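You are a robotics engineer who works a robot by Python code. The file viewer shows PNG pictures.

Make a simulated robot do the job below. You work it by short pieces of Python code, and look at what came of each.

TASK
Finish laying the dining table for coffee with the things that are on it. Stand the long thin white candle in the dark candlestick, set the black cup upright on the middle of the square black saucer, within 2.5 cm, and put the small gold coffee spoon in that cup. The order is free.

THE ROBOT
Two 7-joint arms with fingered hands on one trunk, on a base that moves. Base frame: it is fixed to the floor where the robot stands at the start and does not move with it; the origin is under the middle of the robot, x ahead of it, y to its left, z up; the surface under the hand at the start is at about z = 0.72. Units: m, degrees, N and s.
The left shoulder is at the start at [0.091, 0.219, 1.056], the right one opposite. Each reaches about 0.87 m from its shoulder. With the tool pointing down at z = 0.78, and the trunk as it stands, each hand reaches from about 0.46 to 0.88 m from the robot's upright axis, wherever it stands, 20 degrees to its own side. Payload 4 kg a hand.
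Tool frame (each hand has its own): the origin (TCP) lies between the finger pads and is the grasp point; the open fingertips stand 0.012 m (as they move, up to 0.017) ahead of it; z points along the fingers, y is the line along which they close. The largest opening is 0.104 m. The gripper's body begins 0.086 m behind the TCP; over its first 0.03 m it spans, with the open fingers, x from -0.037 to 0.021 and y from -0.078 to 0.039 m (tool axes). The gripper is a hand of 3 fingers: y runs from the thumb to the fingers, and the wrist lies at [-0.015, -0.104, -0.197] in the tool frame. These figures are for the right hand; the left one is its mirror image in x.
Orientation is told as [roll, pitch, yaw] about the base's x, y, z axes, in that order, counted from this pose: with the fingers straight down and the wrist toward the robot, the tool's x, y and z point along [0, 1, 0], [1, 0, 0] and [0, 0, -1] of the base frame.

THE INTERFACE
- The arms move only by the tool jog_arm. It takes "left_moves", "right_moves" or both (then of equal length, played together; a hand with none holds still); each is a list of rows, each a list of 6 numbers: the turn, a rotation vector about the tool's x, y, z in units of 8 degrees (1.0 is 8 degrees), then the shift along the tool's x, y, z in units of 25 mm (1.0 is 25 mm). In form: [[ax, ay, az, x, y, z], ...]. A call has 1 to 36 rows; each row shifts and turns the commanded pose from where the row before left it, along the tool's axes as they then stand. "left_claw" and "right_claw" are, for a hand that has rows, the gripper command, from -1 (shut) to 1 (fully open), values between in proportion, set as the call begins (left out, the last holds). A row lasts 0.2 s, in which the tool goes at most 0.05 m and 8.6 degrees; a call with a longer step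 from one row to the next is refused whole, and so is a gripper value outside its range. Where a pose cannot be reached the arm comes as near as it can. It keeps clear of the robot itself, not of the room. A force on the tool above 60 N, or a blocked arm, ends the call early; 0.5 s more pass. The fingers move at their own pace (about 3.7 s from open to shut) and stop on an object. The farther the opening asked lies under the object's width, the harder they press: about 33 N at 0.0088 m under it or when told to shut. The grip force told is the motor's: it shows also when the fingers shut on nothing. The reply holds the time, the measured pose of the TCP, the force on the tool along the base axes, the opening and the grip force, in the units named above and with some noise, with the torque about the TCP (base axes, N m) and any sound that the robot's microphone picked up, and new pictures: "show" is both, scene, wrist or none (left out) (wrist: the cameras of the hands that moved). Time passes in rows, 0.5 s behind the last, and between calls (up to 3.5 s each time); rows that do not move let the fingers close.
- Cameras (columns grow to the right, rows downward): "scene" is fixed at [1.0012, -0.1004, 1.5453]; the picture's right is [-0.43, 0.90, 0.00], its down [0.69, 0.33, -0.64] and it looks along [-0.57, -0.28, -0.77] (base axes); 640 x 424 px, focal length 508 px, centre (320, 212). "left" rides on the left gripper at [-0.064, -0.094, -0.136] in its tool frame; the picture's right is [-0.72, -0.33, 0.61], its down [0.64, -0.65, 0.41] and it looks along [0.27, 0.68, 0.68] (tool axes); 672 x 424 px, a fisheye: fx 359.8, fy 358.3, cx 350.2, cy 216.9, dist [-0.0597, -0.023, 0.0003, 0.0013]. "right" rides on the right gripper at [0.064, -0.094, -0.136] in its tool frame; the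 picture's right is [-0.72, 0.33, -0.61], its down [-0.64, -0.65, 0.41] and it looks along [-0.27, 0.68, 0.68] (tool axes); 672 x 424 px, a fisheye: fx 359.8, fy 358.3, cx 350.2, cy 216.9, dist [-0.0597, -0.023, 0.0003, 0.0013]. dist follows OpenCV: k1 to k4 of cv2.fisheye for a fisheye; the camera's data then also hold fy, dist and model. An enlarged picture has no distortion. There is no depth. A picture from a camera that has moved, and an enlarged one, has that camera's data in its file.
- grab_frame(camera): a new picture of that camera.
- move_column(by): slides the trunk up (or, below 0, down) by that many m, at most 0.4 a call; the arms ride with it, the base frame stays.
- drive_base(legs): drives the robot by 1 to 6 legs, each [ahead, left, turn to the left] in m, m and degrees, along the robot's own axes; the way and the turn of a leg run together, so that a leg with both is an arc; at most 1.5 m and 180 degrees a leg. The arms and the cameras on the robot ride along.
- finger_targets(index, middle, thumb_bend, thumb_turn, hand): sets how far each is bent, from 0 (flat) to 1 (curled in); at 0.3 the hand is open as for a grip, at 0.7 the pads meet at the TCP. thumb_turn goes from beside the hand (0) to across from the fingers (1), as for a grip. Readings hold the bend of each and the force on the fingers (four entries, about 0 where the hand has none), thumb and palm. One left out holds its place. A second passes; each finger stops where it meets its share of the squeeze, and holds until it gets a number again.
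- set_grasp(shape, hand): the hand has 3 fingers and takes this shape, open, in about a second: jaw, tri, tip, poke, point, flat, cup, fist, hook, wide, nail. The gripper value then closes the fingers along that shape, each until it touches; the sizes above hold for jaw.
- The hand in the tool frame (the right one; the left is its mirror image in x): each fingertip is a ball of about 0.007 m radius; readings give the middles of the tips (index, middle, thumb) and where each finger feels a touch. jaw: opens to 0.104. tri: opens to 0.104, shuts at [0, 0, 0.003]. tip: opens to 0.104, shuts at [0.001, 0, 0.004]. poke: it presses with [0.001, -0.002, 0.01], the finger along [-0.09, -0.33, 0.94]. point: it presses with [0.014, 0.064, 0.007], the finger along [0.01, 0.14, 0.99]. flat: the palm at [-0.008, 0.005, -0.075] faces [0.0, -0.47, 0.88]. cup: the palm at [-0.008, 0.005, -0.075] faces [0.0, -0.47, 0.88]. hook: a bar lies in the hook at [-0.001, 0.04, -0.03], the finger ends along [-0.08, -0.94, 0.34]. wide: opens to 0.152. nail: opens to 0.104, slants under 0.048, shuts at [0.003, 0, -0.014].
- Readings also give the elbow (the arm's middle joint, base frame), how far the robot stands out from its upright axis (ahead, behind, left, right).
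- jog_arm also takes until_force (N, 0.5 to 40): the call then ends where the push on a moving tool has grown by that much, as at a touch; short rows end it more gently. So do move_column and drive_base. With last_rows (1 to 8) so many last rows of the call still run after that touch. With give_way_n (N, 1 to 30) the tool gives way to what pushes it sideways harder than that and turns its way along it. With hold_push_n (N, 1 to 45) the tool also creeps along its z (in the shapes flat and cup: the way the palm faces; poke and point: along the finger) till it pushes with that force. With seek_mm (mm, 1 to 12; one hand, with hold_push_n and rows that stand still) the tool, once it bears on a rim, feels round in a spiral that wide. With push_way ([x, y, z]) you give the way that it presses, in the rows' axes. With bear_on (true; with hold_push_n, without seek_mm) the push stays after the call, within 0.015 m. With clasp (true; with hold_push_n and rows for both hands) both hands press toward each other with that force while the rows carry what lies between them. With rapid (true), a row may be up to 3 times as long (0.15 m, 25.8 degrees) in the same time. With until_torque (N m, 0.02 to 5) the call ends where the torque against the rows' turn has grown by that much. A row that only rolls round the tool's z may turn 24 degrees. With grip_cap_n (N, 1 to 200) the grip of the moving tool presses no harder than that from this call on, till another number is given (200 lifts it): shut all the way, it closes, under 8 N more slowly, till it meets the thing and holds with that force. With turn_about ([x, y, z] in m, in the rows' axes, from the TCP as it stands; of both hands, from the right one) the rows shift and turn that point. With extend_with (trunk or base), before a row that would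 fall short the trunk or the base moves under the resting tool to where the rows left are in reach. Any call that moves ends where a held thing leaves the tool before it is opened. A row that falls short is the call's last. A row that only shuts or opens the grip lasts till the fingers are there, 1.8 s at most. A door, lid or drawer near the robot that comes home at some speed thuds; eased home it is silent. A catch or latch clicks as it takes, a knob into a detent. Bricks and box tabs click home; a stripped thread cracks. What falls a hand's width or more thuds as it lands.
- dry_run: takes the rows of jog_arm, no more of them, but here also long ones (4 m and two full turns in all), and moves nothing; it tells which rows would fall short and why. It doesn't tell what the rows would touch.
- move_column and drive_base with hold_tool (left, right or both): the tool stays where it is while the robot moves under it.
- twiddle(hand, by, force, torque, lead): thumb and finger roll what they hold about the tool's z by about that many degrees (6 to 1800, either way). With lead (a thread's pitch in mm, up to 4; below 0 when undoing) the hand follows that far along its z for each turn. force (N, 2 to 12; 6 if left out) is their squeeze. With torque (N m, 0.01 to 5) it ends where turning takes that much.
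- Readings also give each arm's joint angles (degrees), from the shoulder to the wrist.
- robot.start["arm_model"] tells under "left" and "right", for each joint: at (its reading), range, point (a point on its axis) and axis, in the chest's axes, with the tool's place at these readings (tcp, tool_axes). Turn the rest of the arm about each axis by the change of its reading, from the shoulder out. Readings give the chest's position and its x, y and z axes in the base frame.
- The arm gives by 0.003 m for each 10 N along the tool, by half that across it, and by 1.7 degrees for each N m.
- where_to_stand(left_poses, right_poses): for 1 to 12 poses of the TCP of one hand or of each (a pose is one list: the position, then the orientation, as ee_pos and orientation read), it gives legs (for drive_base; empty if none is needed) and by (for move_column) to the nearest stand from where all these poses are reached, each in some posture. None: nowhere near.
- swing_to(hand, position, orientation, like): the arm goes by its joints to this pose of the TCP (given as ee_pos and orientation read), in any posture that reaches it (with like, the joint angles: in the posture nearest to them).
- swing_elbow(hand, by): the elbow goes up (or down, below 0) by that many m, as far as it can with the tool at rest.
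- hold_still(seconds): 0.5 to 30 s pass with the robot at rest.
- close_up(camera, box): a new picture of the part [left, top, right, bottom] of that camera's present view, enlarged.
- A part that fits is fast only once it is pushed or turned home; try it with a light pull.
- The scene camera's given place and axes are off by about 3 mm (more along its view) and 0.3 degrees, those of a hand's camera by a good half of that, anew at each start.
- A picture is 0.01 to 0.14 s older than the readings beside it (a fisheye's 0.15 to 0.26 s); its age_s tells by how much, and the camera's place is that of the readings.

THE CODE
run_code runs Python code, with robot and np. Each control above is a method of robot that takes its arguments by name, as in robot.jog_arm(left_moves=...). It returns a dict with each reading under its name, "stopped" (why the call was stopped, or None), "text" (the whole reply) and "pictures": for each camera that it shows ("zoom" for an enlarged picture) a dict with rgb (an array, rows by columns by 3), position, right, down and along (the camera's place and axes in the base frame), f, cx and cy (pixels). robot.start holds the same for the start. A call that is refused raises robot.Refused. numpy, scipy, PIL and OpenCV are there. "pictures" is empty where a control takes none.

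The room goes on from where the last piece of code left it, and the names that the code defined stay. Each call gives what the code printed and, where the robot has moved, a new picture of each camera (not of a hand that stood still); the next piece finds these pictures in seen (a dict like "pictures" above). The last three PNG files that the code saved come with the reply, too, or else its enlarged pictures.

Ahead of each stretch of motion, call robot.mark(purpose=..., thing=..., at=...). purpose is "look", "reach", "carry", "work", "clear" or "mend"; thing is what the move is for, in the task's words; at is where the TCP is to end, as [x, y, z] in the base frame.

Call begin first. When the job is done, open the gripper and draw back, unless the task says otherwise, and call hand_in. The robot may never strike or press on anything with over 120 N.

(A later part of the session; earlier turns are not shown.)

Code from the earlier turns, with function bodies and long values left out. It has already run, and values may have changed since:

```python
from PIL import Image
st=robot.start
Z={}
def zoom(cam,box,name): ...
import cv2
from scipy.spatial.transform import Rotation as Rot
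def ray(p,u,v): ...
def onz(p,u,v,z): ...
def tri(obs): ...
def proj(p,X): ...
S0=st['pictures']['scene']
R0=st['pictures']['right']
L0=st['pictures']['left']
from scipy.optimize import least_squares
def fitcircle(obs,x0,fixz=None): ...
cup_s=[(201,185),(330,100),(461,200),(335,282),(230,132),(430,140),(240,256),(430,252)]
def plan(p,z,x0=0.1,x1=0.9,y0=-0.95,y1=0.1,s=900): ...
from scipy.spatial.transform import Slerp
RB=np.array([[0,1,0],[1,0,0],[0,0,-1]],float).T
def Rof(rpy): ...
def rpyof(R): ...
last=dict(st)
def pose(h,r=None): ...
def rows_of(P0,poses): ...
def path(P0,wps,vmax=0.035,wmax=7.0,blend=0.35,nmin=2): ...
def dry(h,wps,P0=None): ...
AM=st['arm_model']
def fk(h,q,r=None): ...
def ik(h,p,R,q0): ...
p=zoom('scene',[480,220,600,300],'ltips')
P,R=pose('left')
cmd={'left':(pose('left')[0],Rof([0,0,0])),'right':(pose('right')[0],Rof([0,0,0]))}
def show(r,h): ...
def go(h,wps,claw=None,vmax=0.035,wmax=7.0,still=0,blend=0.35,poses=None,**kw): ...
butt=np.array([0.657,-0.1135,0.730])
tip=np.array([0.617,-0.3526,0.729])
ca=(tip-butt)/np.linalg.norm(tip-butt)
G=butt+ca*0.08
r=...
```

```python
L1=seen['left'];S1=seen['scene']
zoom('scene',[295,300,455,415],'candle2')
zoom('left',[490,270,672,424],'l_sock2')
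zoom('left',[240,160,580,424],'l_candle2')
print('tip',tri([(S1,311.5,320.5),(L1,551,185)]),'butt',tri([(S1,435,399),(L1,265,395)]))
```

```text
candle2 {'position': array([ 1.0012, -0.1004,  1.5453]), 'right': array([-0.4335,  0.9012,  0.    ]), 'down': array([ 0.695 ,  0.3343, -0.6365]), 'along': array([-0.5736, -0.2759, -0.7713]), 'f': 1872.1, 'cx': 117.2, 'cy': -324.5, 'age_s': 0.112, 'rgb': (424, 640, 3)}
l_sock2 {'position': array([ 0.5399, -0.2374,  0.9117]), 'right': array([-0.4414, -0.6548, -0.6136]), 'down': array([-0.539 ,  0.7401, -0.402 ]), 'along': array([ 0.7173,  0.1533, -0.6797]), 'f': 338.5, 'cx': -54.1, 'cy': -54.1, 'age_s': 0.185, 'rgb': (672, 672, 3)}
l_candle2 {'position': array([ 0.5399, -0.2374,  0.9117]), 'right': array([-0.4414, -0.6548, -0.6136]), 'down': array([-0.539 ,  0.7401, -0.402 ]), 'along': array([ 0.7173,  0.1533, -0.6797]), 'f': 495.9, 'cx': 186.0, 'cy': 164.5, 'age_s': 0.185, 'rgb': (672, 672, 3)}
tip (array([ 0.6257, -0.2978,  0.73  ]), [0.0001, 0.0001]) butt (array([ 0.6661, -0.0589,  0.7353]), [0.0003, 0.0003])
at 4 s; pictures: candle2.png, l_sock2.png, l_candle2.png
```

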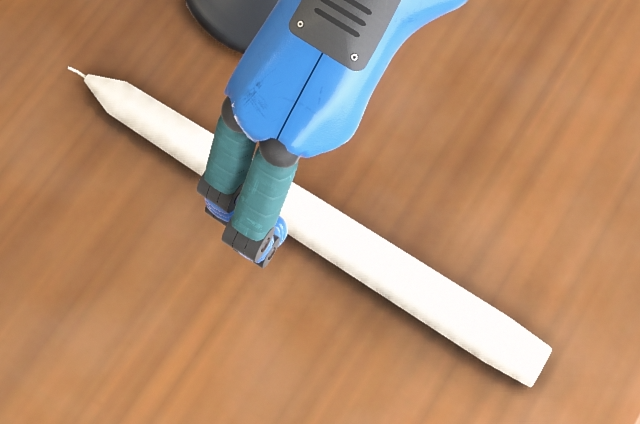

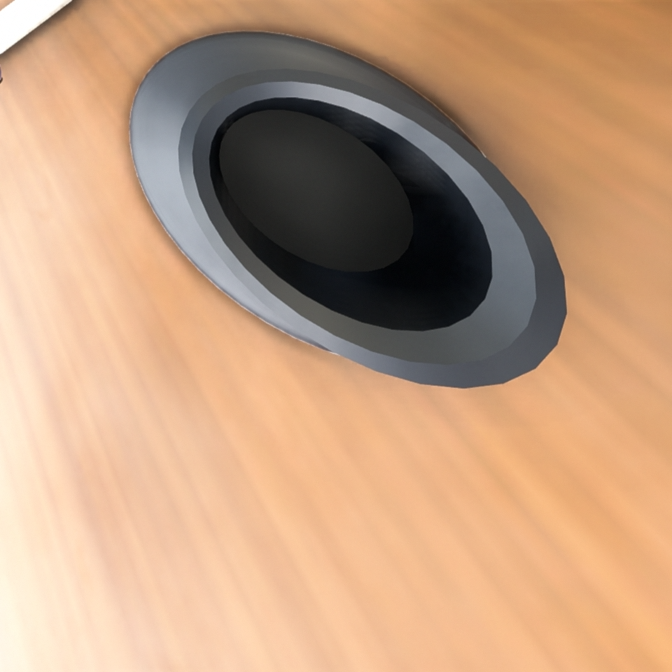

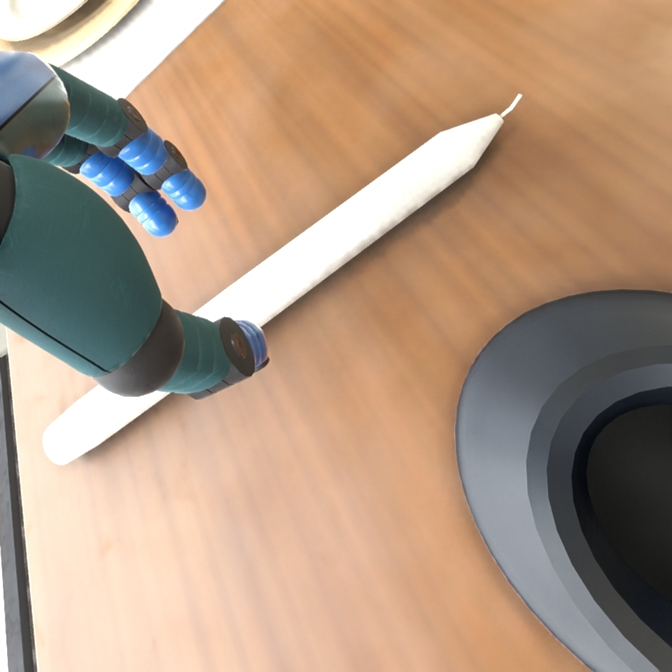

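```python
def edges(p,a,b,ts,half=45,ch=2):
    im=p['rgb'][...,ch].astype(np.float32);a=np.array(a,float);b=np.array(b,float);d=(b-a)/np.linalg.norm(b-a);n=np.array([-d[1],d[0]]);out=[]
    for t in ts:
        c=a+(b-a)*t;s=np.arange(-half,half,0.25);pts=(c+s[:,None]*n).astype(np.float32)
        v=cv2.remap(im,pts[None,:,0],pts[None,:,1],cv2.INTER_LINEAR)[0];g=np.convolve(np.gradient(v),np.ones(5)/5,'same')
        m=len(s)//2;out.append((pts[np.argmax(g[:m])],pts[m+np.argmin(g[m:])]))
    return out
def axisplane(p,E):
    M=[];A=[]
    for e0,e1 in E:
        o,d0=ray(p,*e0);_,d1=ray(p,*e1);m=d0+d1;M.append(m/np.linalg.norm(m));A.append(np.arccos(d0@d1)/2)
    M=np.array(M);n=np.linalg.svd(M)[2][-1];return o,n,M,np.array(A)
def axis2(pl1,pl2):
    out=[]
    for (o,n,M,A),(o2,n2,_,_) in ((pl1,pl2),(pl2,pl1)):
        t=((o2-o)@n2)/(M@n2);out.append(np.c_[o+M*t[:,None],2*t*np.sin(A)])
    return out
p1=axisplane(Z['candle2'],edges(Z['candle2'],(86,77),(542,368),[.1,.15,.2,.55,.6,.7,.8,.85,.9,.95,.985]))
p2=axisplane(Z['l_candle2'],edges(Z['l_candle2'],(500,118),(52,447),[.12,.2,.3,.4,.5,.53]))
for o in axis2(p1,p2):print(o)
print('tip',tri([(Z['candle2'],86,77),(Z['l_candle2'],500,118)]),'butt',onz(Z['candle2'],542,368,0.731))
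inner=[(209,160),(228,113),(283,97),(352,110),(432,163),(482,225),(493,275),(462,321),(405,331),(330,311),(262,262),(222,205)]
ridge=[(192,160),(215,100),(290,81),(378,101),(470,165),(525,240),(535,298),(500,351),(430,362),(335,336),(250,272)]
bottom=[(219,158),(240,118),(285,110),(350,132),(400,180),(413,225),(385,266),(340,270),(270,240),(232,198)]
for nm,pts,z in (('inner',inner,0.839),('ridge',ridge,0.841),('bottom',bottom,0.815)):print(nm,fitcircle([(Z['l_sock2'],pts)],[0.53,-0.24,z,0.012],fixz=z))
print(fitcircle([(Z['l_sock2'],inner),(Z['stick'],[(294,85),(368,89),(331,57),(331,117)])],[0.53,-0.24,0.84,0.012]))
```

```text
[[ 0.6308 -0.2711  0.73    0.0176]
 [ 0.633  -0.2581  0.7302  0.0181]
 [ 0.6351 -0.2453  0.7304  0.0184]
 [ 0.6495 -0.1595  0.7316  0.0213]
 [ 0.6515 -0.1478  0.7317  0.0215]
 [ 0.6553 -0.1247  0.7321  0.0218]
 [ 0.6591 -0.1021  0.7325  0.022 ]
 [ 0.661  -0.0909  0.7327  0.0222]
 [ 0.6629 -0.08    0.7327  0.0221]
 [ 0.6647 -0.0691  0.7328  0.0205]
 [ 0.666  -0.0615  0.7329  0.0198]]
[[ 0.6303 -0.2742  0.7299  0.0171]
 [ 0.6329 -0.2588  0.7302  0.0177]
 [ 0.6362 -0.2386  0.7305  0.0184]
 [ 0.6398 -0.2172  0.7308  0.0192]
 [ 0.6436 -0.1945  0.7311  0.0202]
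 [ 0.6448 -0.1874  0.7312  0.0204]]
tip (array([ 0.6263, -0.2967,  0.7294]), [0.0007, 0.0007]) butt [ 0.6656 -0.0581  0.731 ]
inner (array([ 0.5322, -0.2387,  0.839 ,  0.0118]), np.float64(0.0002834997487733571))
ridge (array([ 0.5324, -0.2388,  0.841 ,  0.0137]), np.float64(0.00015365261966112688))
bottom (array([ 0.5324, -0.2387,  0.815 ,  0.0117]), np.float64(0.0001281167127521049))
(array([ 0.5328, -0.2386,  0.8446,  0.0111]), np.float64(0.0006379224463533735))
at 4 s; pictures: none, as the robot has not moved
```

```python
G=np.array([0.6515,-0.148,0.7345])
robot.mark(purpose='reach',thing='long thin white candle',at=G.tolist())
Rc=Rof([0,0,-9.5])
r=go('left',[([G[0],G[1]-0.001,0.755],Rc),(G+[0.0003,-0.001,-0.0003],Rc)],vmax=0.02,blend=0.8)
```

```text
6 rows
t 5.3 stopped None
  ee_pos [0.6496, -0.1473, 0.736]
  orientation [0.0, 0.3, -9.5]
  ft_force [0.9, -0.1, 0.3]
  moment [-0.04, 0.0, 0.0]
  opening 0.0488
  grip_force 0.0
  bend [0.51, 0.51, 0.52, 1.0]
  finger forces [0.0, 0.0, 0.0, 0.0, 0.0, 0.0]
  fingertips [[-0.0058, 0.0322, 0.0044], [0.0103, 0.0315, 0.0039], [0.0006, -0.0318, 0.0029]]
  joint angles [70.0, 5.7, -60.2, 62.4, 32.1, -71.9, 59.1]
 extra {"left joints allow a turn about the tool's z of": [80.0, -40.0]}
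 err [-0.0022  0.0017  0.0018]
at 5 s; pictures: scene, left
```

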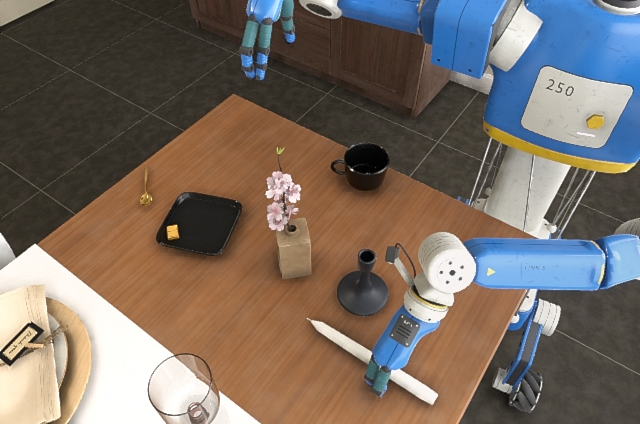

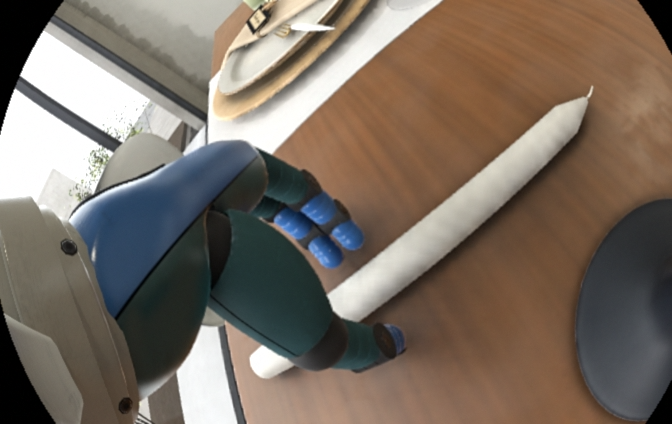

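```python
r=go('left',None,poses=[(cmd['left'][0]+[0.0015,0,-0.0018],Rc)],claw=-1,still=6,grip_cap_n=22)
zoom('left',[240,150,460,400],'lg')
```

```text
7 rows
t 7.2 stopped None
  ee_pos [0.6503, -0.1486, 0.7337]
  orientation [0.0, 0.3, -9.5]
  ft_force [0.1, -1.0, -0.3]
  moment [0.0, -0.02, -0.03]
  opening 0.0159
  grip_force 21.8
  bend [0.66, 0.65, 0.63, 1.0]
  finger forces [12.3, 6.8, 0.0, 0.0, 19.1, 0.1]
  fingertips [[-0.0045, 0.0134, 0.0035], [0.0111, 0.0137, 0.003], [0.0, -0.0157, 0.0029]]
  joint angles [70.0, 5.7, -60.2, 62.0, 32.1, -71.6, 59.0]
 extra {'left_mean force': [0.11, -0.22, 0.13], 'left_touch': [[-0.0054, 0.0092, 0.0045], [0.0108, 0.0095, 0.0037], [0.0001, -0.0112, 0.0035]], 'right_mean force': [0.09, 0.07, -0.03], "left joints allow a turn about the tool's z of": [80.0, -40.0]}
 err [-0.003   0.0004  0.0013]
lg {'position': array([ 0.5479, -0.1943,  0.8706]), 'right': array([-0.4422, -0.6533, -0.6145]), 'down': array([-0.538 ,  0.7414, -0.401 ]), 'along': array([ 0.7177,  0.1534, -0.6793]), 'f': 841.7, 'cx': 336.4, 'cy': 165.7, 'age_s': 0.157, 'rgb': (672, 672, 3)}
at 7 s; pictures: scene, left, lg.png
```

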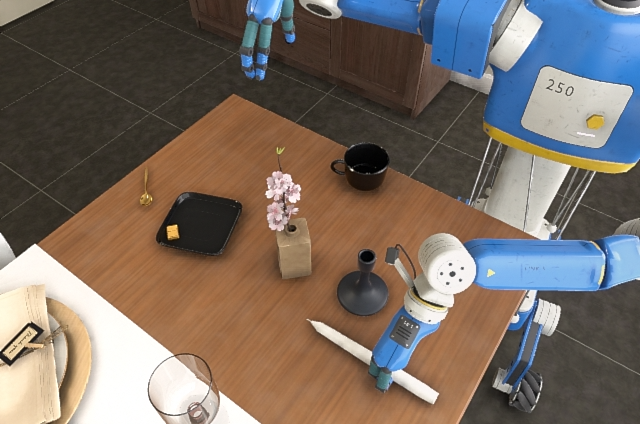

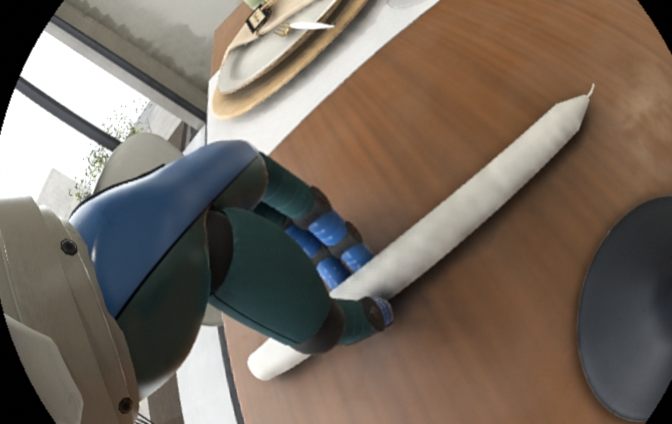

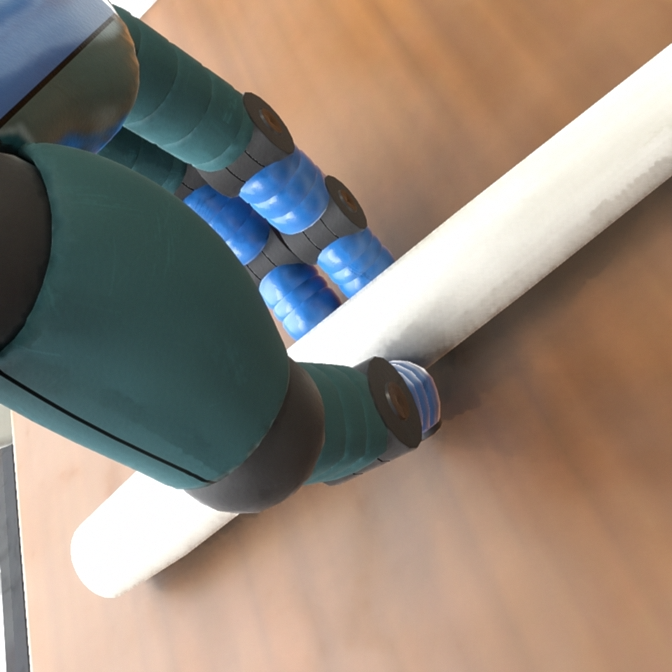

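```python
SK=np.array([0.5322,-0.2387,0.842])
Pg,Rg=pose('left')
Rv=Rof([-90,0,15])
robot.mark(purpose='carry',thing='long thin white candle',at=[SK[0],SK[1],0.907])
cmd['left']=(Pg,Rc)
wps=[([0.651,-0.148,0.785],Rc),([0.62,-0.17,0.965],Rof([-70,0,5])),([SK[0],SK[1],0.957],Rv)]
ps=path(cmd['left'],wps,0.022,6.0,0.45)
for p,R in ps: print(p,p+R@[0.09,0,0],p+R@[-0.16,0,0],p+R@[0.015,-0.104,-0.197])
d=dry('left',ps,cmd['left'])
if 'every row is in reach' in d:
    r=go('left',None,poses=ps,still=2)
```

```text
[ 0.6504 -0.1485  0.7408] [ 0.6653 -0.0598  0.7408] [ 0.624  -0.3063  0.7408] [ 0.5503 -0.1166  0.9378]
[ 0.6506 -0.1484  0.7549] [ 0.6654 -0.0596  0.7549] [ 0.6242 -0.3062  0.7549] [ 0.5505 -0.1164  0.9519]
[ 0.6506 -0.1483  0.7755] [ 0.6653 -0.0595  0.7745] [ 0.6245 -0.3062  0.7771] [ 0.5505 -0.1145  0.9722]
[ 0.6494 -0.1492  0.7931] [ 0.6632 -0.0604  0.7874] [ 0.6248 -0.3069  0.8032] [ 0.5493 -0.1059  0.988 ]
[ 0.647  -0.1508  0.8081] [ 0.6593 -0.0628  0.7941] [ 0.6252 -0.3074  0.833 ] [ 0.5468 -0.0912  0.9985]
[ 0.6445 -0.1526  0.8227] [ 0.6552 -0.0662  0.8   ] [ 0.6255 -0.3063  0.8632] [ 0.5438 -0.0762  1.0068]
[ 0.642  -0.1544  0.8374] [ 0.651  -0.0705  0.8061] [ 0.6259 -0.3036  0.8929] [ 0.5405 -0.0619  1.0134]
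[ 0.6395 -0.1562  0.852 ] [ 0.6469 -0.0756  0.8125] [ 0.6263 -0.2994  0.9221] [ 0.5368 -0.0484  1.0184]
[ 0.6369 -0.158   0.8666] [ 0.6428 -0.0816  0.8193] [ 0.6266 -0.2937  0.9506] [ 0.5329 -0.0361  1.022 ]
[ 0.6344 -0.1598  0.8812] [ 0.6387 -0.0884  0.8266] [ 0.6268 -0.2867  0.9783] [ 0.5287 -0.0249  1.0243]
[ 0.6319 -0.1615  0.8958] [ 0.6348 -0.0959  0.8343] [ 0.6268 -0.2783  1.0051] [ 0.5241 -0.0151  1.0253]
[ 0.6294 -0.1633  0.9104] [ 0.6309 -0.104   0.8427] [ 0.6268 -0.2687  1.0308] [ 0.5194 -0.0066  1.0253]
[ 0.6269 -0.1651  0.925 ] [ 0.6271 -0.1128  0.8518] [ 0.6265 -0.2581  1.0553] [0.5144 0.0002 1.0243]
[ 0.6238 -0.1674  0.939 ] [ 0.6228 -0.1225  0.861 ] [ 0.6254 -0.2472  1.0776] [0.5084 0.0048 1.0221]
[ 0.6179 -0.1719  0.9497] [ 0.6161 -0.1343  0.8679] [ 0.621  -0.2386  1.0951] [0.4988 0.0047 1.0169]
[ 0.609  -0.1787  0.9571] [ 0.6067 -0.1482  0.8724] [ 0.613  -0.2329  1.1075] [ 0.4854 -0.0001  1.0088]
[ 0.5971 -0.188   0.961 ] [ 0.5946 -0.1641  0.8743] [ 0.6014 -0.2303  1.1152] [ 0.4683 -0.0094  0.9981]
[ 0.5822 -0.1996  0.9615] [ 0.58   -0.1819  0.8733] [ 0.5862 -0.231   1.1184] [ 0.4477 -0.0229  0.985 ]
[ 0.5655 -0.2126  0.96  ] [ 0.5639 -0.2008  0.8708] [ 0.5685 -0.2336  1.1186] [ 0.4251 -0.0393  0.9705]
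[ 0.5489 -0.2257  0.9585] [ 0.5479 -0.2198  0.8687] [ 0.5505 -0.2361  1.1182] [ 0.4028 -0.0568  0.9561]
[ 0.5378 -0.2344  0.9575] [ 0.5374 -0.2324  0.8675] [ 0.5384 -0.2378  1.1175] [ 0.3881 -0.0691  0.9467]
[ 0.5322 -0.2387  0.957 ] [ 0.5322 -0.2387  0.867 ] [ 0.5322 -0.2387  1.117 ] [ 0.3808 -0.0753  0.942 ]
every row is in reach
left fingertips at the last pose, as now bent (base frame): [[0.547, -0.239, 0.963], [0.548, -0.238, 0.947], [0.519, -0.246, 0.958]]
24 rows
t 12.2 stopped None
  ee_pos [0.5313, -0.2373, 0.959]
  orientation [-90.1, 0.2, 15.1]
  ft_force [-0.3, 0.6, 0.4]
  moment [-0.01, 0.02, 0.04]
  opening 0.0137
  grip_force 21.6
  bend [0.66, 0.65, 0.63, 1.0]
  finger forces [12.7, 7.4, 0.0, 0.0, 19.9, 0.0]
  fingertips [[-0.0055, 0.0131, 0.0042], [0.0106, 0.0131, 0.0034], [0.0, -0.0157, 0.0029]]
  joint angles [39.5, 4.3, -49.1, 106.9, -17.8, -47.8, 136.0]
 extra {'left_mean force': [0.08, -0.16, -0.69], 'left_touch': [[-0.0053, 0.0093, 0.0037], [0.0113, 0.009, 0.0042], [0.0, -0.0105, 0.0043]], 'right_mean force': [0.04, -0.31, 0.08], "left joints allow a turn about the tool's z of": [40.0, -70.0]}
 err [-0.0009  0.0014  0.002 ]
at 12 s; pictures: scene, left
```

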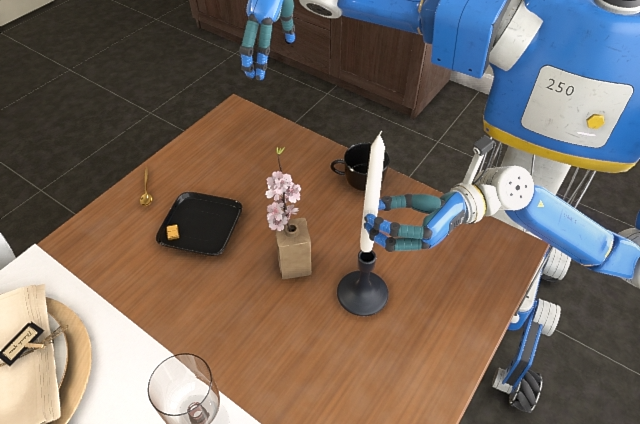

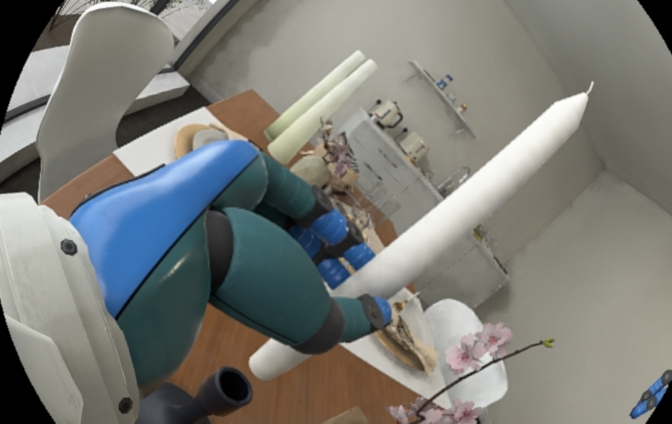

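```python
zoom('scene',[325,210,415,285],'s3')
zoom('right',[105,35,185,120],'r3')
zoom('left',[195,315,325,424],'l3')
```

```text
s3 {'position': array([ 1.0012, -0.1004,  1.5453]), 'right': array([-0.4335,  0.9012,  0.    ]), 'down': array([ 0.695 ,  0.3343, -0.6365]), 'along': array([-0.5736, -0.2759, -0.7713]), 'f': 2870.5, 'cx': 37.3, 'cy': 11.3, 'age_s': 0.107, 'rgb': (424, 640, 3)}
r3 {'position': array([ 0.265 , -0.4329,  1.1913]), 'right': array([ 0.3272, -0.7196,  0.6125]), 'down': array([-0.6537, -0.6405, -0.4032]), 'along': array([ 0.6824, -0.2685, -0.6799]), 'f': 1326.4, 'cx': 1362.2, 'cy': 1046.6, 'age_s': 0.229, 'rgb': (672, 672, 3)}
l3 {'position': array([ 0.4069, -0.1315,  1.0213]), 'right': array([-0.1547, -0.6739,  0.7225]), 'down': array([-0.5272, -0.5621, -0.6372]), 'along': array([ 0.8356, -0.4794, -0.2684]), 'f': 1379.9, 'cx': 771.7, 'cy': -376.5, 'age_s': 0.18, 'rgb': (672, 672, 3)}
at 12 s; pictures: s3.png, r3.png, l3.png
```

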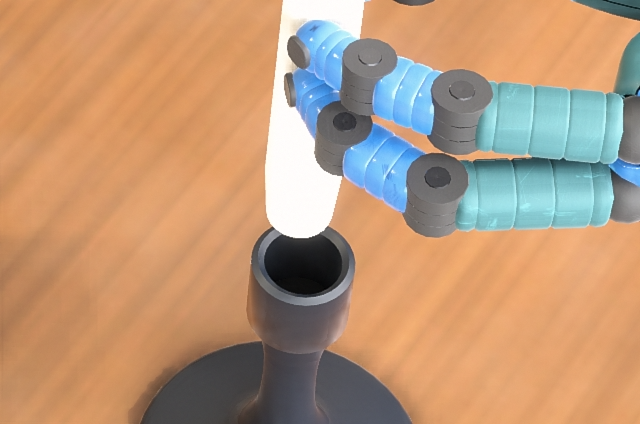

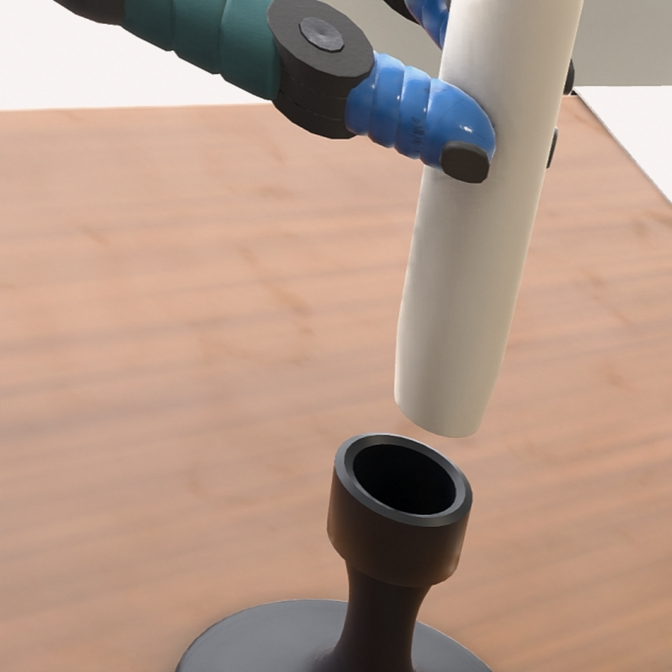

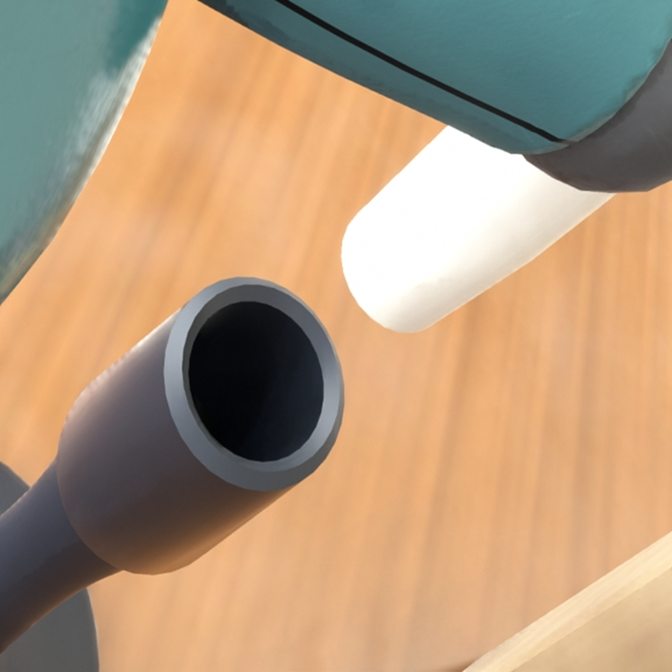

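```python
obsS=[(Z['s3'],303,264.5),(Z['r3'],403.5,479.5),(Z['l3'],255,384)]
Sx,e=tri(obsS);print('socket',Sx,e)
# shift each camera so that the socket agrees, then fit the candle's foot
adj=[]
for p,u,v in obsS:
    q=dict(p);du=np.array([u,v])-proj(p,Sx)[0];q['cx']=p['cx']+du[0];q['cy']=p['cy']+du[1];adj.append(q)
foot=[(adj[0],[(268,219),(279,232),(298,238),(317,234),(330,223)]),(adj[1],[(395,400),(408,418),(430,432),(455,437),(476,432)]),(adj[2],[(342,250),(346,280),(362,308),(385,327),(410,333)])]
F,e=fitcircle(foot,[0.532,-0.239,0.868,0.0097]);print('foot',F,e,'offset',F[:3]-Sx)
for p,pts in foot: print(fitcircle([(p,pts)],F,fixz=F[2]))
zoom('scene',[355,120,405,170],'s3t');zoom('left',[540,70,610,140],'l3t')
T,e=tri([(seen['scene'],379.5,136),(seen['left'],587,94)]);print('tip',T,e)
P,R=pose('left');print('tool',R.T@(T-P),R.T@(F[:3]-P))
print('before',Rg.T@(np.array([0.6263,-0.2967,0.7297])-Pg),Rg.T@(np.array([0.6663,-0.059,0.733])-Pg))
```

```text
socket [ 0.5306 -0.2398  0.8412] [0.0008, 0.0013, 0.0016]
foot [ 0.5338 -0.2423  0.87    0.0093] 0.0008429446015512463 offset [ 0.0032 -0.0025  0.0288]
(array([ 0.533 , -0.2423,  0.87  ,  0.0096]), np.float64(0.00015144752818772))
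(array([ 0.5345, -0.2427,  0.87  ,  0.0096]), np.float64(0.00012016230388721579))
(array([ 0.5338, -0.2419,  0.87  ,  0.0093]), np.float64(4.590405552217826e-05))
s3t {'position': array([ 1.0012, -0.1004,  1.5453]), 'right': array([-0.4335,  0.9012,  0.    ]), 'down': array([ 0.695 ,  0.3343, -0.6365]), 'along': array([-0.5736, -0.2759, -0.7713]), 'f': 4305.8, 'cx': -188.8, 'cy': 780.2, 'age_s': 0.107, 'rgb': (424, 640, 3)}
l3t {'position': array([ 0.4069, -0.1315,  1.0213]), 'right': array([-0.1547, -0.6739,  0.7225]), 'down': array([-0.5272, -0.5621, -0.6372]), 'along': array([ 0.8356, -0.4794, -0.2684]), 'f': 1499.6, 'cx': -916.0, 'cy': 973.0, 'age_s': 0.18, 'rgb': (672, 672, 3)}
tip [ 0.5339 -0.2418  1.1103] [0.001, 0.001]
tool [-0.1513  0.0008  0.0053] [0.089  0.0014 0.0053]
before [-0.15    0.0008  0.004 ] [0.091  0.001  0.0007]
at 12 s; pictures: s3t.png, l3t.png
```

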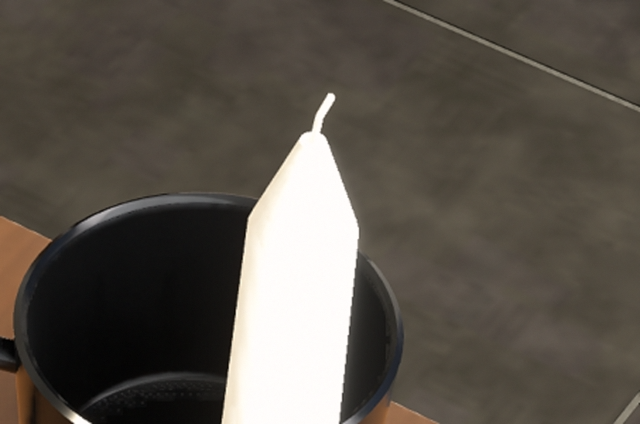

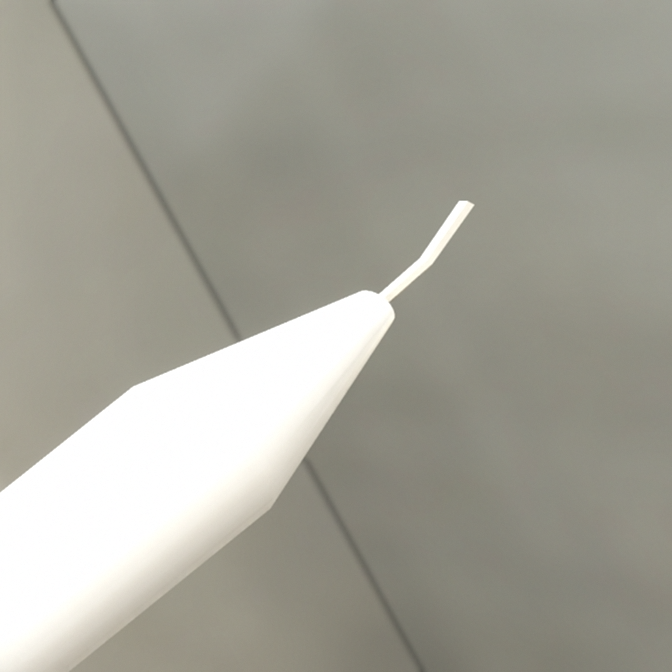

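```python
c=cmd['left'][0];o=np.array([-0.0032,0.0025,0])
robot.mark(purpose='carry',thing='long thin white candle',at=(pose('left')[0]+o+[0,0,-0.055]).tolist())
dz=[0.005,0.010,0.015,0.020,0.025,0.029,0.033,0.037,0.041,0.045,0.048,0.051,0.053,0.055,0.057,0.059,0.061]
ps=[(c+o*min(1,(i+1)/3)+[0,0,-d],Rv) for i,d in enumerate(dz)]
r=go('left',None,poses=ps,until_force=5)
zoom('scene',[320,225,420,320],'s4')
zoom('right',[95,55,185,180],'r4')
zoom('left',[195,315,325,424],'l4')
```

```text
17 rows
t 15.9 stopped stopped in row 16 (left hand): the force on the tool changed by as much as was asked; the commanded pose now lies on the row's line, as far along as the tool got
  ee_pos [0.5298, -0.2365, 0.9059]
  orientation [-90.3, -0.1, 14.9]
  ft_force [-0.6, -0.2, -0.9]
  moment [-0.01, 0.03, -0.03]
  opening 0.0138
  grip_force 22.3
  bend [0.66, 0.66, 0.63, 1.0]
  finger forces [12.8, 7.1, 0.1, 0.0, 20.7, 0.0]
  fingertips [[-0.0057, 0.0123, 0.0036], [0.0106, 0.0131, 0.0034], [0.0, -0.0157, 0.0029]]
  joint angles [33.0, 4.3, -51.0, 103.7, -24.6, -40.5, 138.6]
 extra {'left_touch': [[-0.0061, 0.0083, 0.0042], [0.011, 0.0078, 0.0046], [-0.0001, -0.0116, 0.0039]], "left joints allow a turn about the tool's z of": [30.0, -80.0], 'stopped in row 16 (left hand)': "the force on the tool changed by as much as was asked; the commanded pose now lies on the row's line, as far along as the tool got"}
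 err [0. 0. 0.]
s4 {'position': array([ 1.0012, -0.1004,  1.5453]), 'right': array([-0.4335,  0.9012,  0.    ]), 'down': array([ 0.695 ,  0.3343, -0.6365]), 'along': array([-0.5736, -0.2759, -0.7713]), 'f': 2266.2, 'cx': 96.8, 'cy': -58.0, 'age_s': 0.071, 'rgb': (424, 640, 3)}
r4 {'position': array([ 0.2649, -0.4331,  1.1911]), 'right': array([ 0.3272, -0.72  ,  0.612 ]), 'down': array([-0.6539, -0.6401, -0.4035]), 'along': array([ 0.6823, -0.2682, -0.6802]), 'f': 1202.3, 'cx': 1274.0, 'cy': 808.3, 'age_s': 0.226, 'rgb': (672, 672, 3)}
l4 {'position': array([ 0.4043, -0.1276,  0.9689]), 'right': array([-0.1598, -0.6736,  0.7216]), 'down': array([-0.5239, -0.5617, -0.6403]), 'along': array([ 0.8367, -0.4804, -0.2632]), 'f': 1379.9, 'cx': 771.7, 'cy': -376.5, 'age_s': 0.177, 'rgb': (672, 672, 3)}
at 16 s; pictures: scene, left, s4.png, r4.png, l4.png
```

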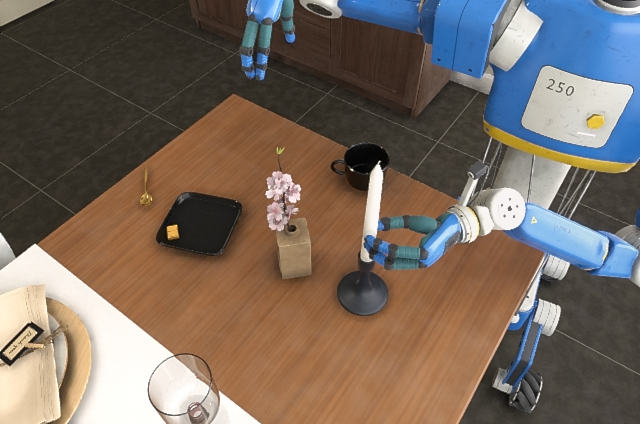

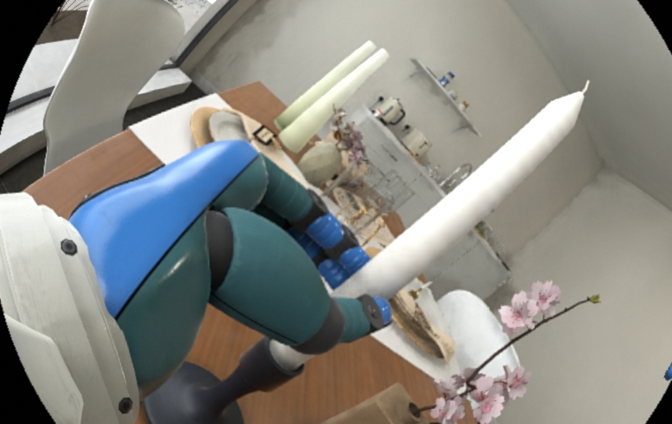

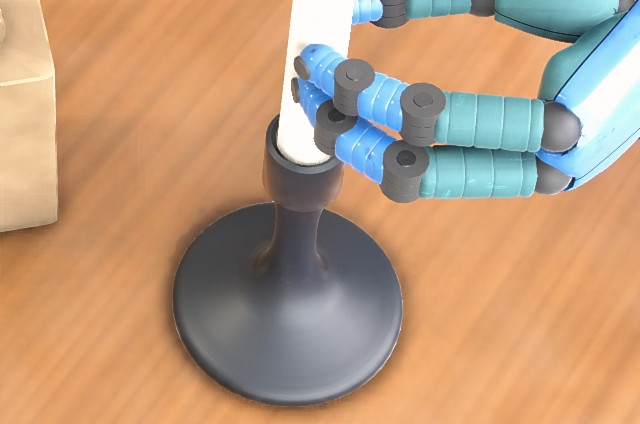

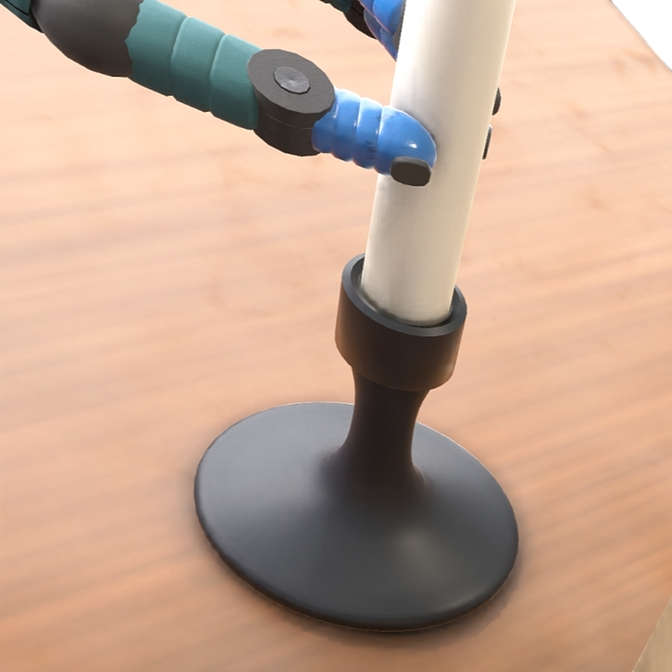

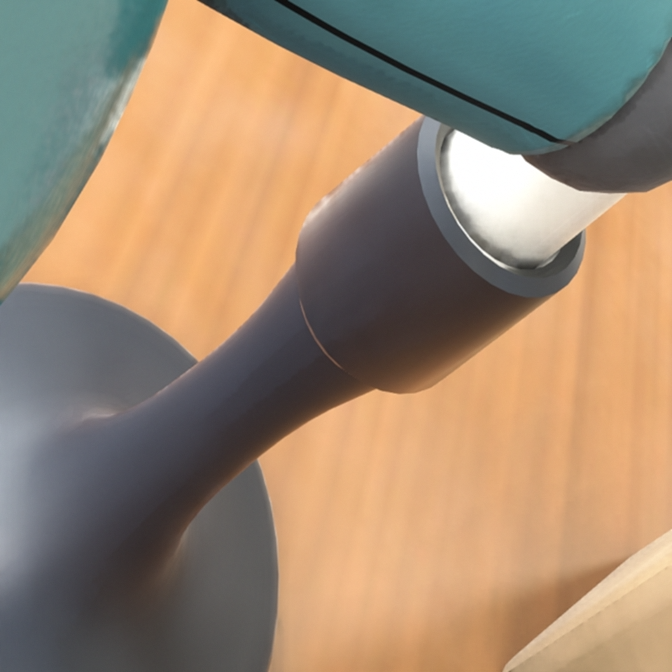

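```python
P,R=pose('left');cmd['left']=(P,R)
E=P+R@[0,0,-0.17]+[0,0,0.04]
robot.mark(purpose='clear',thing='long thin white candle',at=E.tolist())
ps=[(P,R)]*4+path((P,R),[(P+R@[0,0,-0.06],R),(E,R)],0.03)
r=go('left',None,poses=ps,claw=0.3)
zoom('scene',[320,150,420,320],'s5')
zoom('scene',[310,125,420,200],'cup5')
zoom('scene',[120,155,260,265],'saucer5')
```

```text
12 rows
t 19.9 stopped None
  ee_pos [0.4882, -0.0718, 0.9466]
  orientation [-89.7, 0.1, 14.8]
  ft_force [0.3, 0.5, -0.1]
  moment [-0.01, 0.01, 0.02]
  opening 0.0684
  grip_force 0.2
  bend [0.44, 0.44, 0.43, 0.99]
  finger forces [0.0, 0.0, 0.0, 0.0, 0.1, 0.1]
  fingertips [[-0.007, 0.041, 0.0043], [0.0104, 0.0401, 0.004], [-0.0003, -0.0419, 0.0031]]
  joint angles [25.7, 31.8, -43.2, 134.0, -7.2, -45.5, 135.7]
 extra {"left joints allow a turn about the tool's z of": [330.0, -110.0]}
 err [0.0021 0.0004 0.0016]
s5 {'position': array([ 1.0012, -0.1004,  1.5453]), 'right': array([-0.4335,  0.9012,  0.    ]), 'down': array([ 0.695 ,  0.3343, -0.6365]), 'along': array([-0.5736, -0.2759, -0.7713]), 'f': 1266.4, 'cx': 195.3, 'cy': 154.6, 'age_s': 0.089, 'rgb': (424, 640, 3)}
cup5 {'position': array([ 1.0012, -0.1004,  1.5453]), 'right': array([-0.4335,  0.9012,  0.    ]), 'down': array([ 0.695 ,  0.3343, -0.6365]), 'along': array([-0.5736, -0.2759, -0.7713]), 'f': 2870.5, 'cx': 65.6, 'cy': 491.8, 'age_s': 0.089, 'rgb': (424, 640, 3)}
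saucer5 {'position': array([ 1.0012, -0.1004,  1.5453]), 'right': array([-0.4335,  0.9012,  0.    ]), 'down': array([ 0.695 ,  0.3343, -0.6365]), 'along': array([-0.5736, -0.2759, -0.7713]), 'f': 1957.2, 'cx': 821.1, 'cy': 219.7, 'age_s': 0.089, 'rgb': (424, 640, 3)}
at 20 s; pictures: scene, left, s5.png, cup5.png, saucer5.png
```

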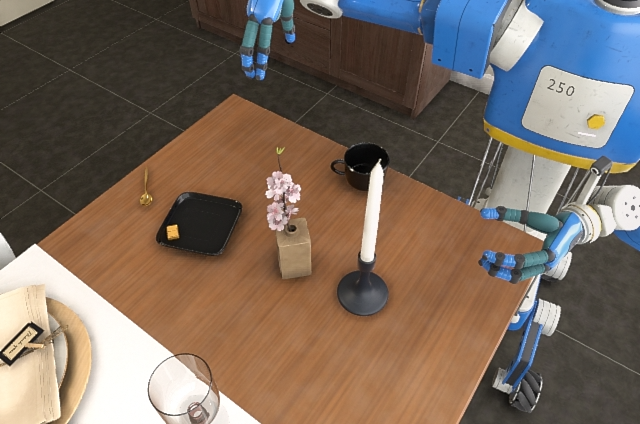

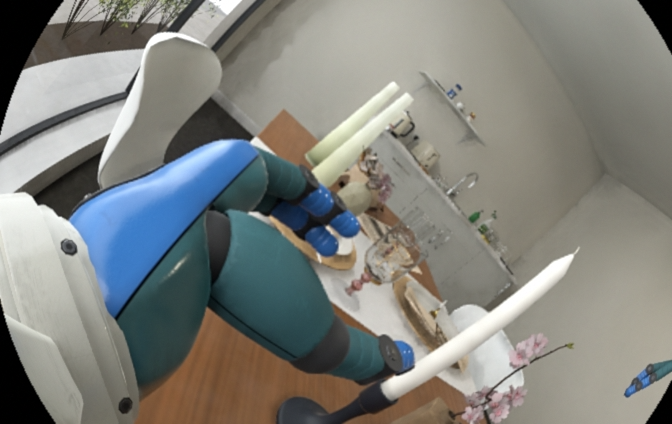

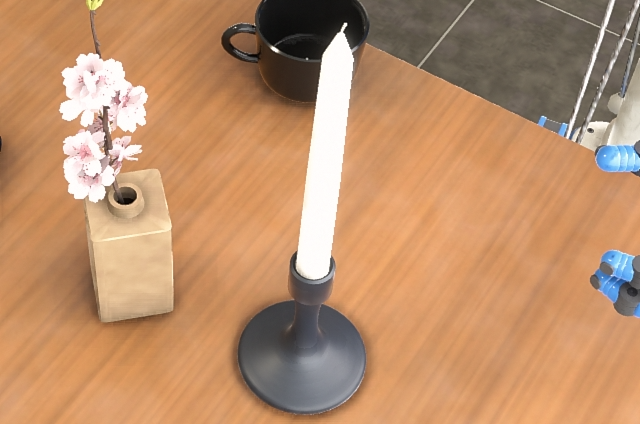

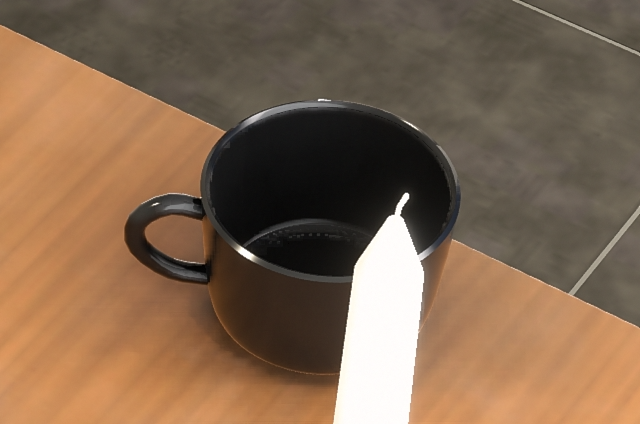

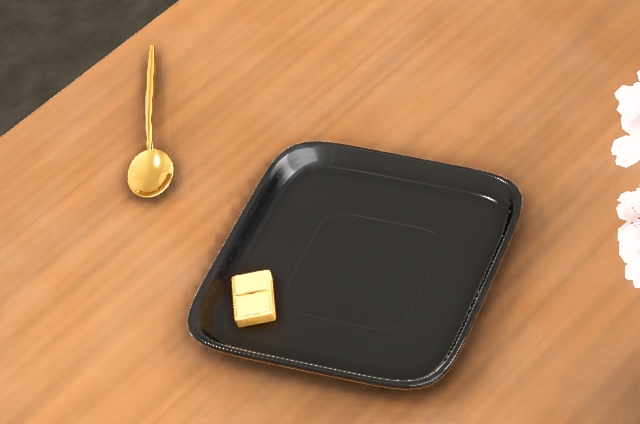

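```python
C=np.array([0.2588,-0.3468,0.766]);Rk=Rof([0,0,45])
cmd['right']=pose('right')
ps=path(cmd['right'],[([C[0]+0.005,C[1]-0.005,0.89],Rk),([C[0],C[1],0.815],Rk)],0.035,6.5,0.5)
d=dry('right',ps+[(C,Rk)],cmd['right'])
if 'every row is in reach' in d:
    robot.mark(purpose='reach',thing='black cup',at=C.tolist())
    r=robot.set_grasp(shape='wide',hand='right');last.update(r)
    r=go('right',None,poses=ps)
```

```text
every row is in reach
right fingertips at the last pose, as now bent (base frame): [[0.295, -0.302, 0.762], [0.308, -0.313, 0.761], [0.217, -0.388, 0.764]]
12 rows
t 24.1 stopped None
  ee_pos [0.2596, -0.3483, 0.8112]
  orientation [0.0, 0.3, 45.0]
  ft_force [-0.6, 0.7, 0.0]
  moment [0.0, 0.03, 0.03]
  opening 0.1515
  grip_force 0.2
  bend [0.14, 0.16, 0.0, 1.0]
  finger forces [0.1, 0.1, 0.0, 0.0, 0.0, 0.0]
  fingertips [[0.0062, 0.0829, -0.0153], [-0.011, 0.0829, -0.0132], [0.0016, -0.083, -0.0151]]
  joint angles [-62.1, 63.4, 51.3, 143.7, 101.1, -58.8, -34.4]
 extra {"right joints allow a turn about the tool's z of": [0.0, -190.0]}
 err [ 0.0008 -0.0015 -0.0038]
at 24 s; pictures: scene, right
```

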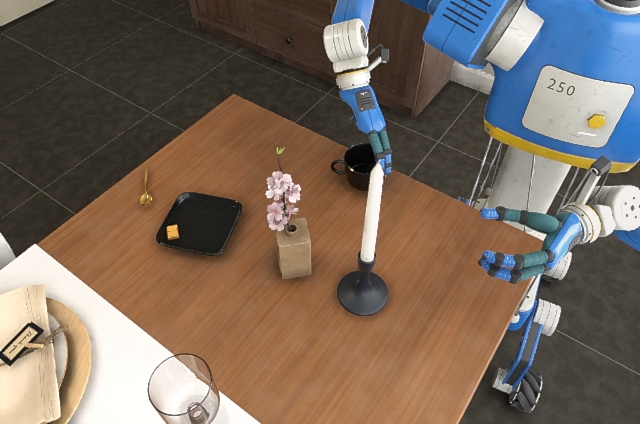

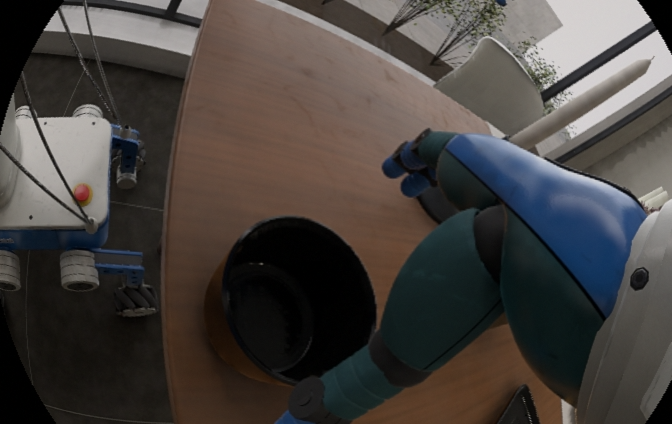

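```python
def overlay(p,pts,name,gain=1.0):
    im=np.clip(255*(p['rgb']/255.)**(1/gain),0,255).astype(np.uint8).copy()
    for u,v in proj(p,pts):
        if abs(u)<5000 and abs(v)<5000: cv2.circle(im,(int(round(u)),int(round(v))),1,(255,0,0),-1)
    Image.fromarray(im).save(name+'.png')
def circ(c,r,n=48):
    a=np.linspace(0,2*np.pi,n,endpoint=False);return np.c_[c[0]+r*np.cos(a),c[1]+r*np.sin(a),np.full(n,c[2])]
p=zoom('right',[190,200,410,410],'r6')
overlay(p,circ([0.2584,-0.3471,0.7837],0.0492),'r6',1.5)
print(last['right_elbow'],last['chest position'],last['left_ee_pos'])
d=dry('right',path(cmd['right'],[(C+[0,0,0.003],Rk)],0.02),cmd['right'])
```

```text
r6 {'position': array([ 0.1479, -0.3691,  0.9474]), 'right': array([ 0.7408, -0.277 ,  0.612 ]), 'down': array([-0.0105, -0.9156, -0.4018]), 'along': array([ 0.6716,  0.2913, -0.6812]), 'f': 886.8, 'cx': 501.9, 'cy': 54.9, 'age_s': 0.233, 'rgb': (672, 672, 3)}
[-0.1187, -0.4911, 1.0106] [0.0009, -0.0013, 1.0345] [0.4883, -0.0722, 0.9464]
every row is in reach
right fingertips at the last pose, as now bent (base frame): [[0.313, -0.284, 0.782], [0.325, -0.296, 0.781], [0.199, -0.405, 0.784]]
at 24 s; pictures: scene, r6.png
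```

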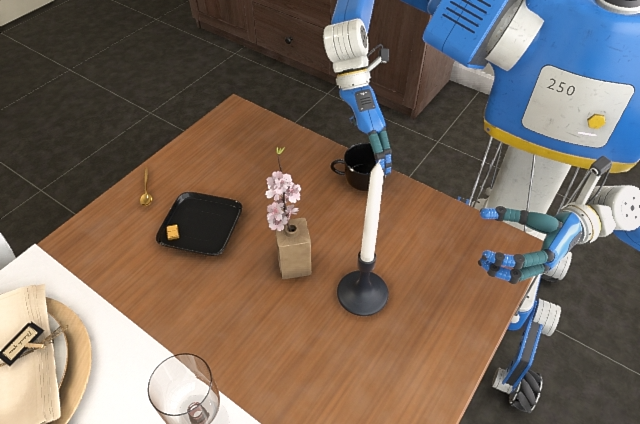

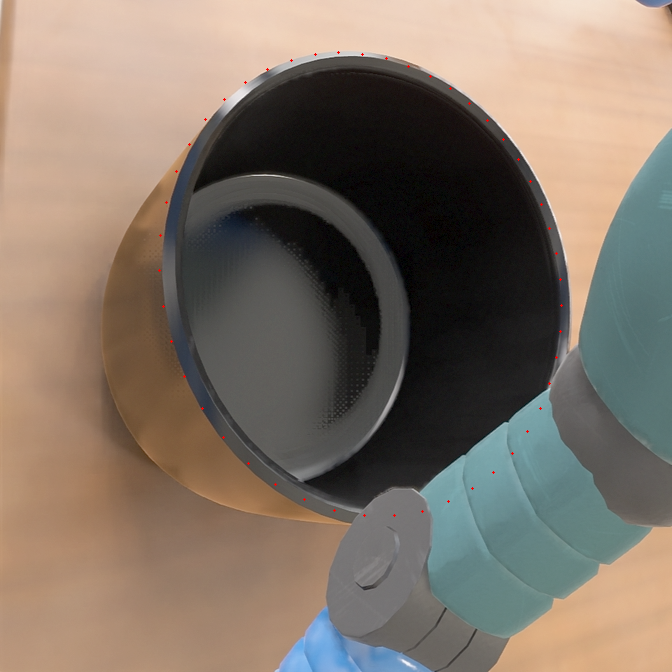

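```python
rim6=[(345,52),(440,76),(510,145),(555,230),(570,315),(164,262),(183,168),(225,101),(280,64),(185,385),(250,470),(330,515)]
cf,e=fitcircle([(Z['cup'],cup_s),(Z['r6'],rim6)],[0.26,-0.35,0.785,0.049]);print(cf,e)
print('floor',fitcircle([(Z['r6'],[(195,192),(262,174),(340,196),(395,260),(409,325),(390,402),(340,460),(305,479)]),(Z['cup'],[(250,240),(280,224),(320,218),(360,226),(395,250)])],[0.26,-0.35,0.73,0.04]))
C=np.array([cf[0],cf[1],0.767])
tgt=cmd['right'][0]+(C-pose('right')[0])
r=go('right',[(tgt,Rk)],claw=0.65,vmax=0.02)
if not r['stopped'] and np.linalg.norm(pose('right')[0]-C)<0.004:
    r=go('right',None,claw=-1,still=6,grip_cap_n=15)
```

```text
[ 0.259  -0.3475  0.7843  0.0493] 0.0018345067024206144
floor (array([ 0.2589, -0.3481,  0.7292,  0.0387]), np.float64(0.0017382768972117463))
5 rows
t 26.2 stopped None
  ee_pos [0.2575, -0.348, 0.7698]
  orientation [0.0, 0.3, 45.0]
  ft_force [0.1, -0.3, 0.3]
  moment [0.0, -0.04, 0.01]
  opening 0.1254
  grip_force 0.0
  bend [0.24, 0.24, 0.0, 1.0]
  finger forces [0.0, 0.0, 0.0, 0.1, 0.0, 0.0]
  fingertips [[0.0067, 0.0696, -0.0035], [-0.0112, 0.0699, -0.0026], [0.0001, -0.0702, -0.0038]]
  joint angles [-52.5, 54.9, 39.7, 142.7, 91.1, -64.8, -36.0]
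 extra {"right joints allow a turn about the tool's z of": [0.0, -170.0]}
 err [-0.0007 -0.002  -0.001 ]
6 rows
t 28.7 stopped None
  ee_pos [0.2573, -0.3469, 0.7728]
  orientation [0.1, 0.4, 44.9]
  ft_force [0.8, -0.2, 4.0]
  moment [-0.06, 0.1, -0.02]
  opening 0.1003
  grip_force 5.5
  bend [0.29, 0.36, 0.28, 0.97]
  finger forces [5.7, 1.9, 0.1, 0.0, 8.3, 0.0]
  fingertips [[0.0064, 0.0605, 0.0018], [-0.0106, 0.0505, 0.003], [-0.0001, -0.0605, 0.0012]]
  joint angles [-52.5, 55.1, 40.0, 142.8, 91.2, -64.9, -35.7]
 extra {'left_mean force': [-0.01, -0.1, 0.01], 'right_mean force': [-0.24, -0.58, 2.01], 'right_touch': [[0.0068, 0.0465, -0.0148], [-0.0094, 0.0461, 0.003], [0.002, -0.0488, -0.0148]], "right joints allow a turn about the tool's z of": [0.0, -170.0]}
 err [-0.0009 -0.0009  0.002 ]
at 29 s; pictures: scene, right
```

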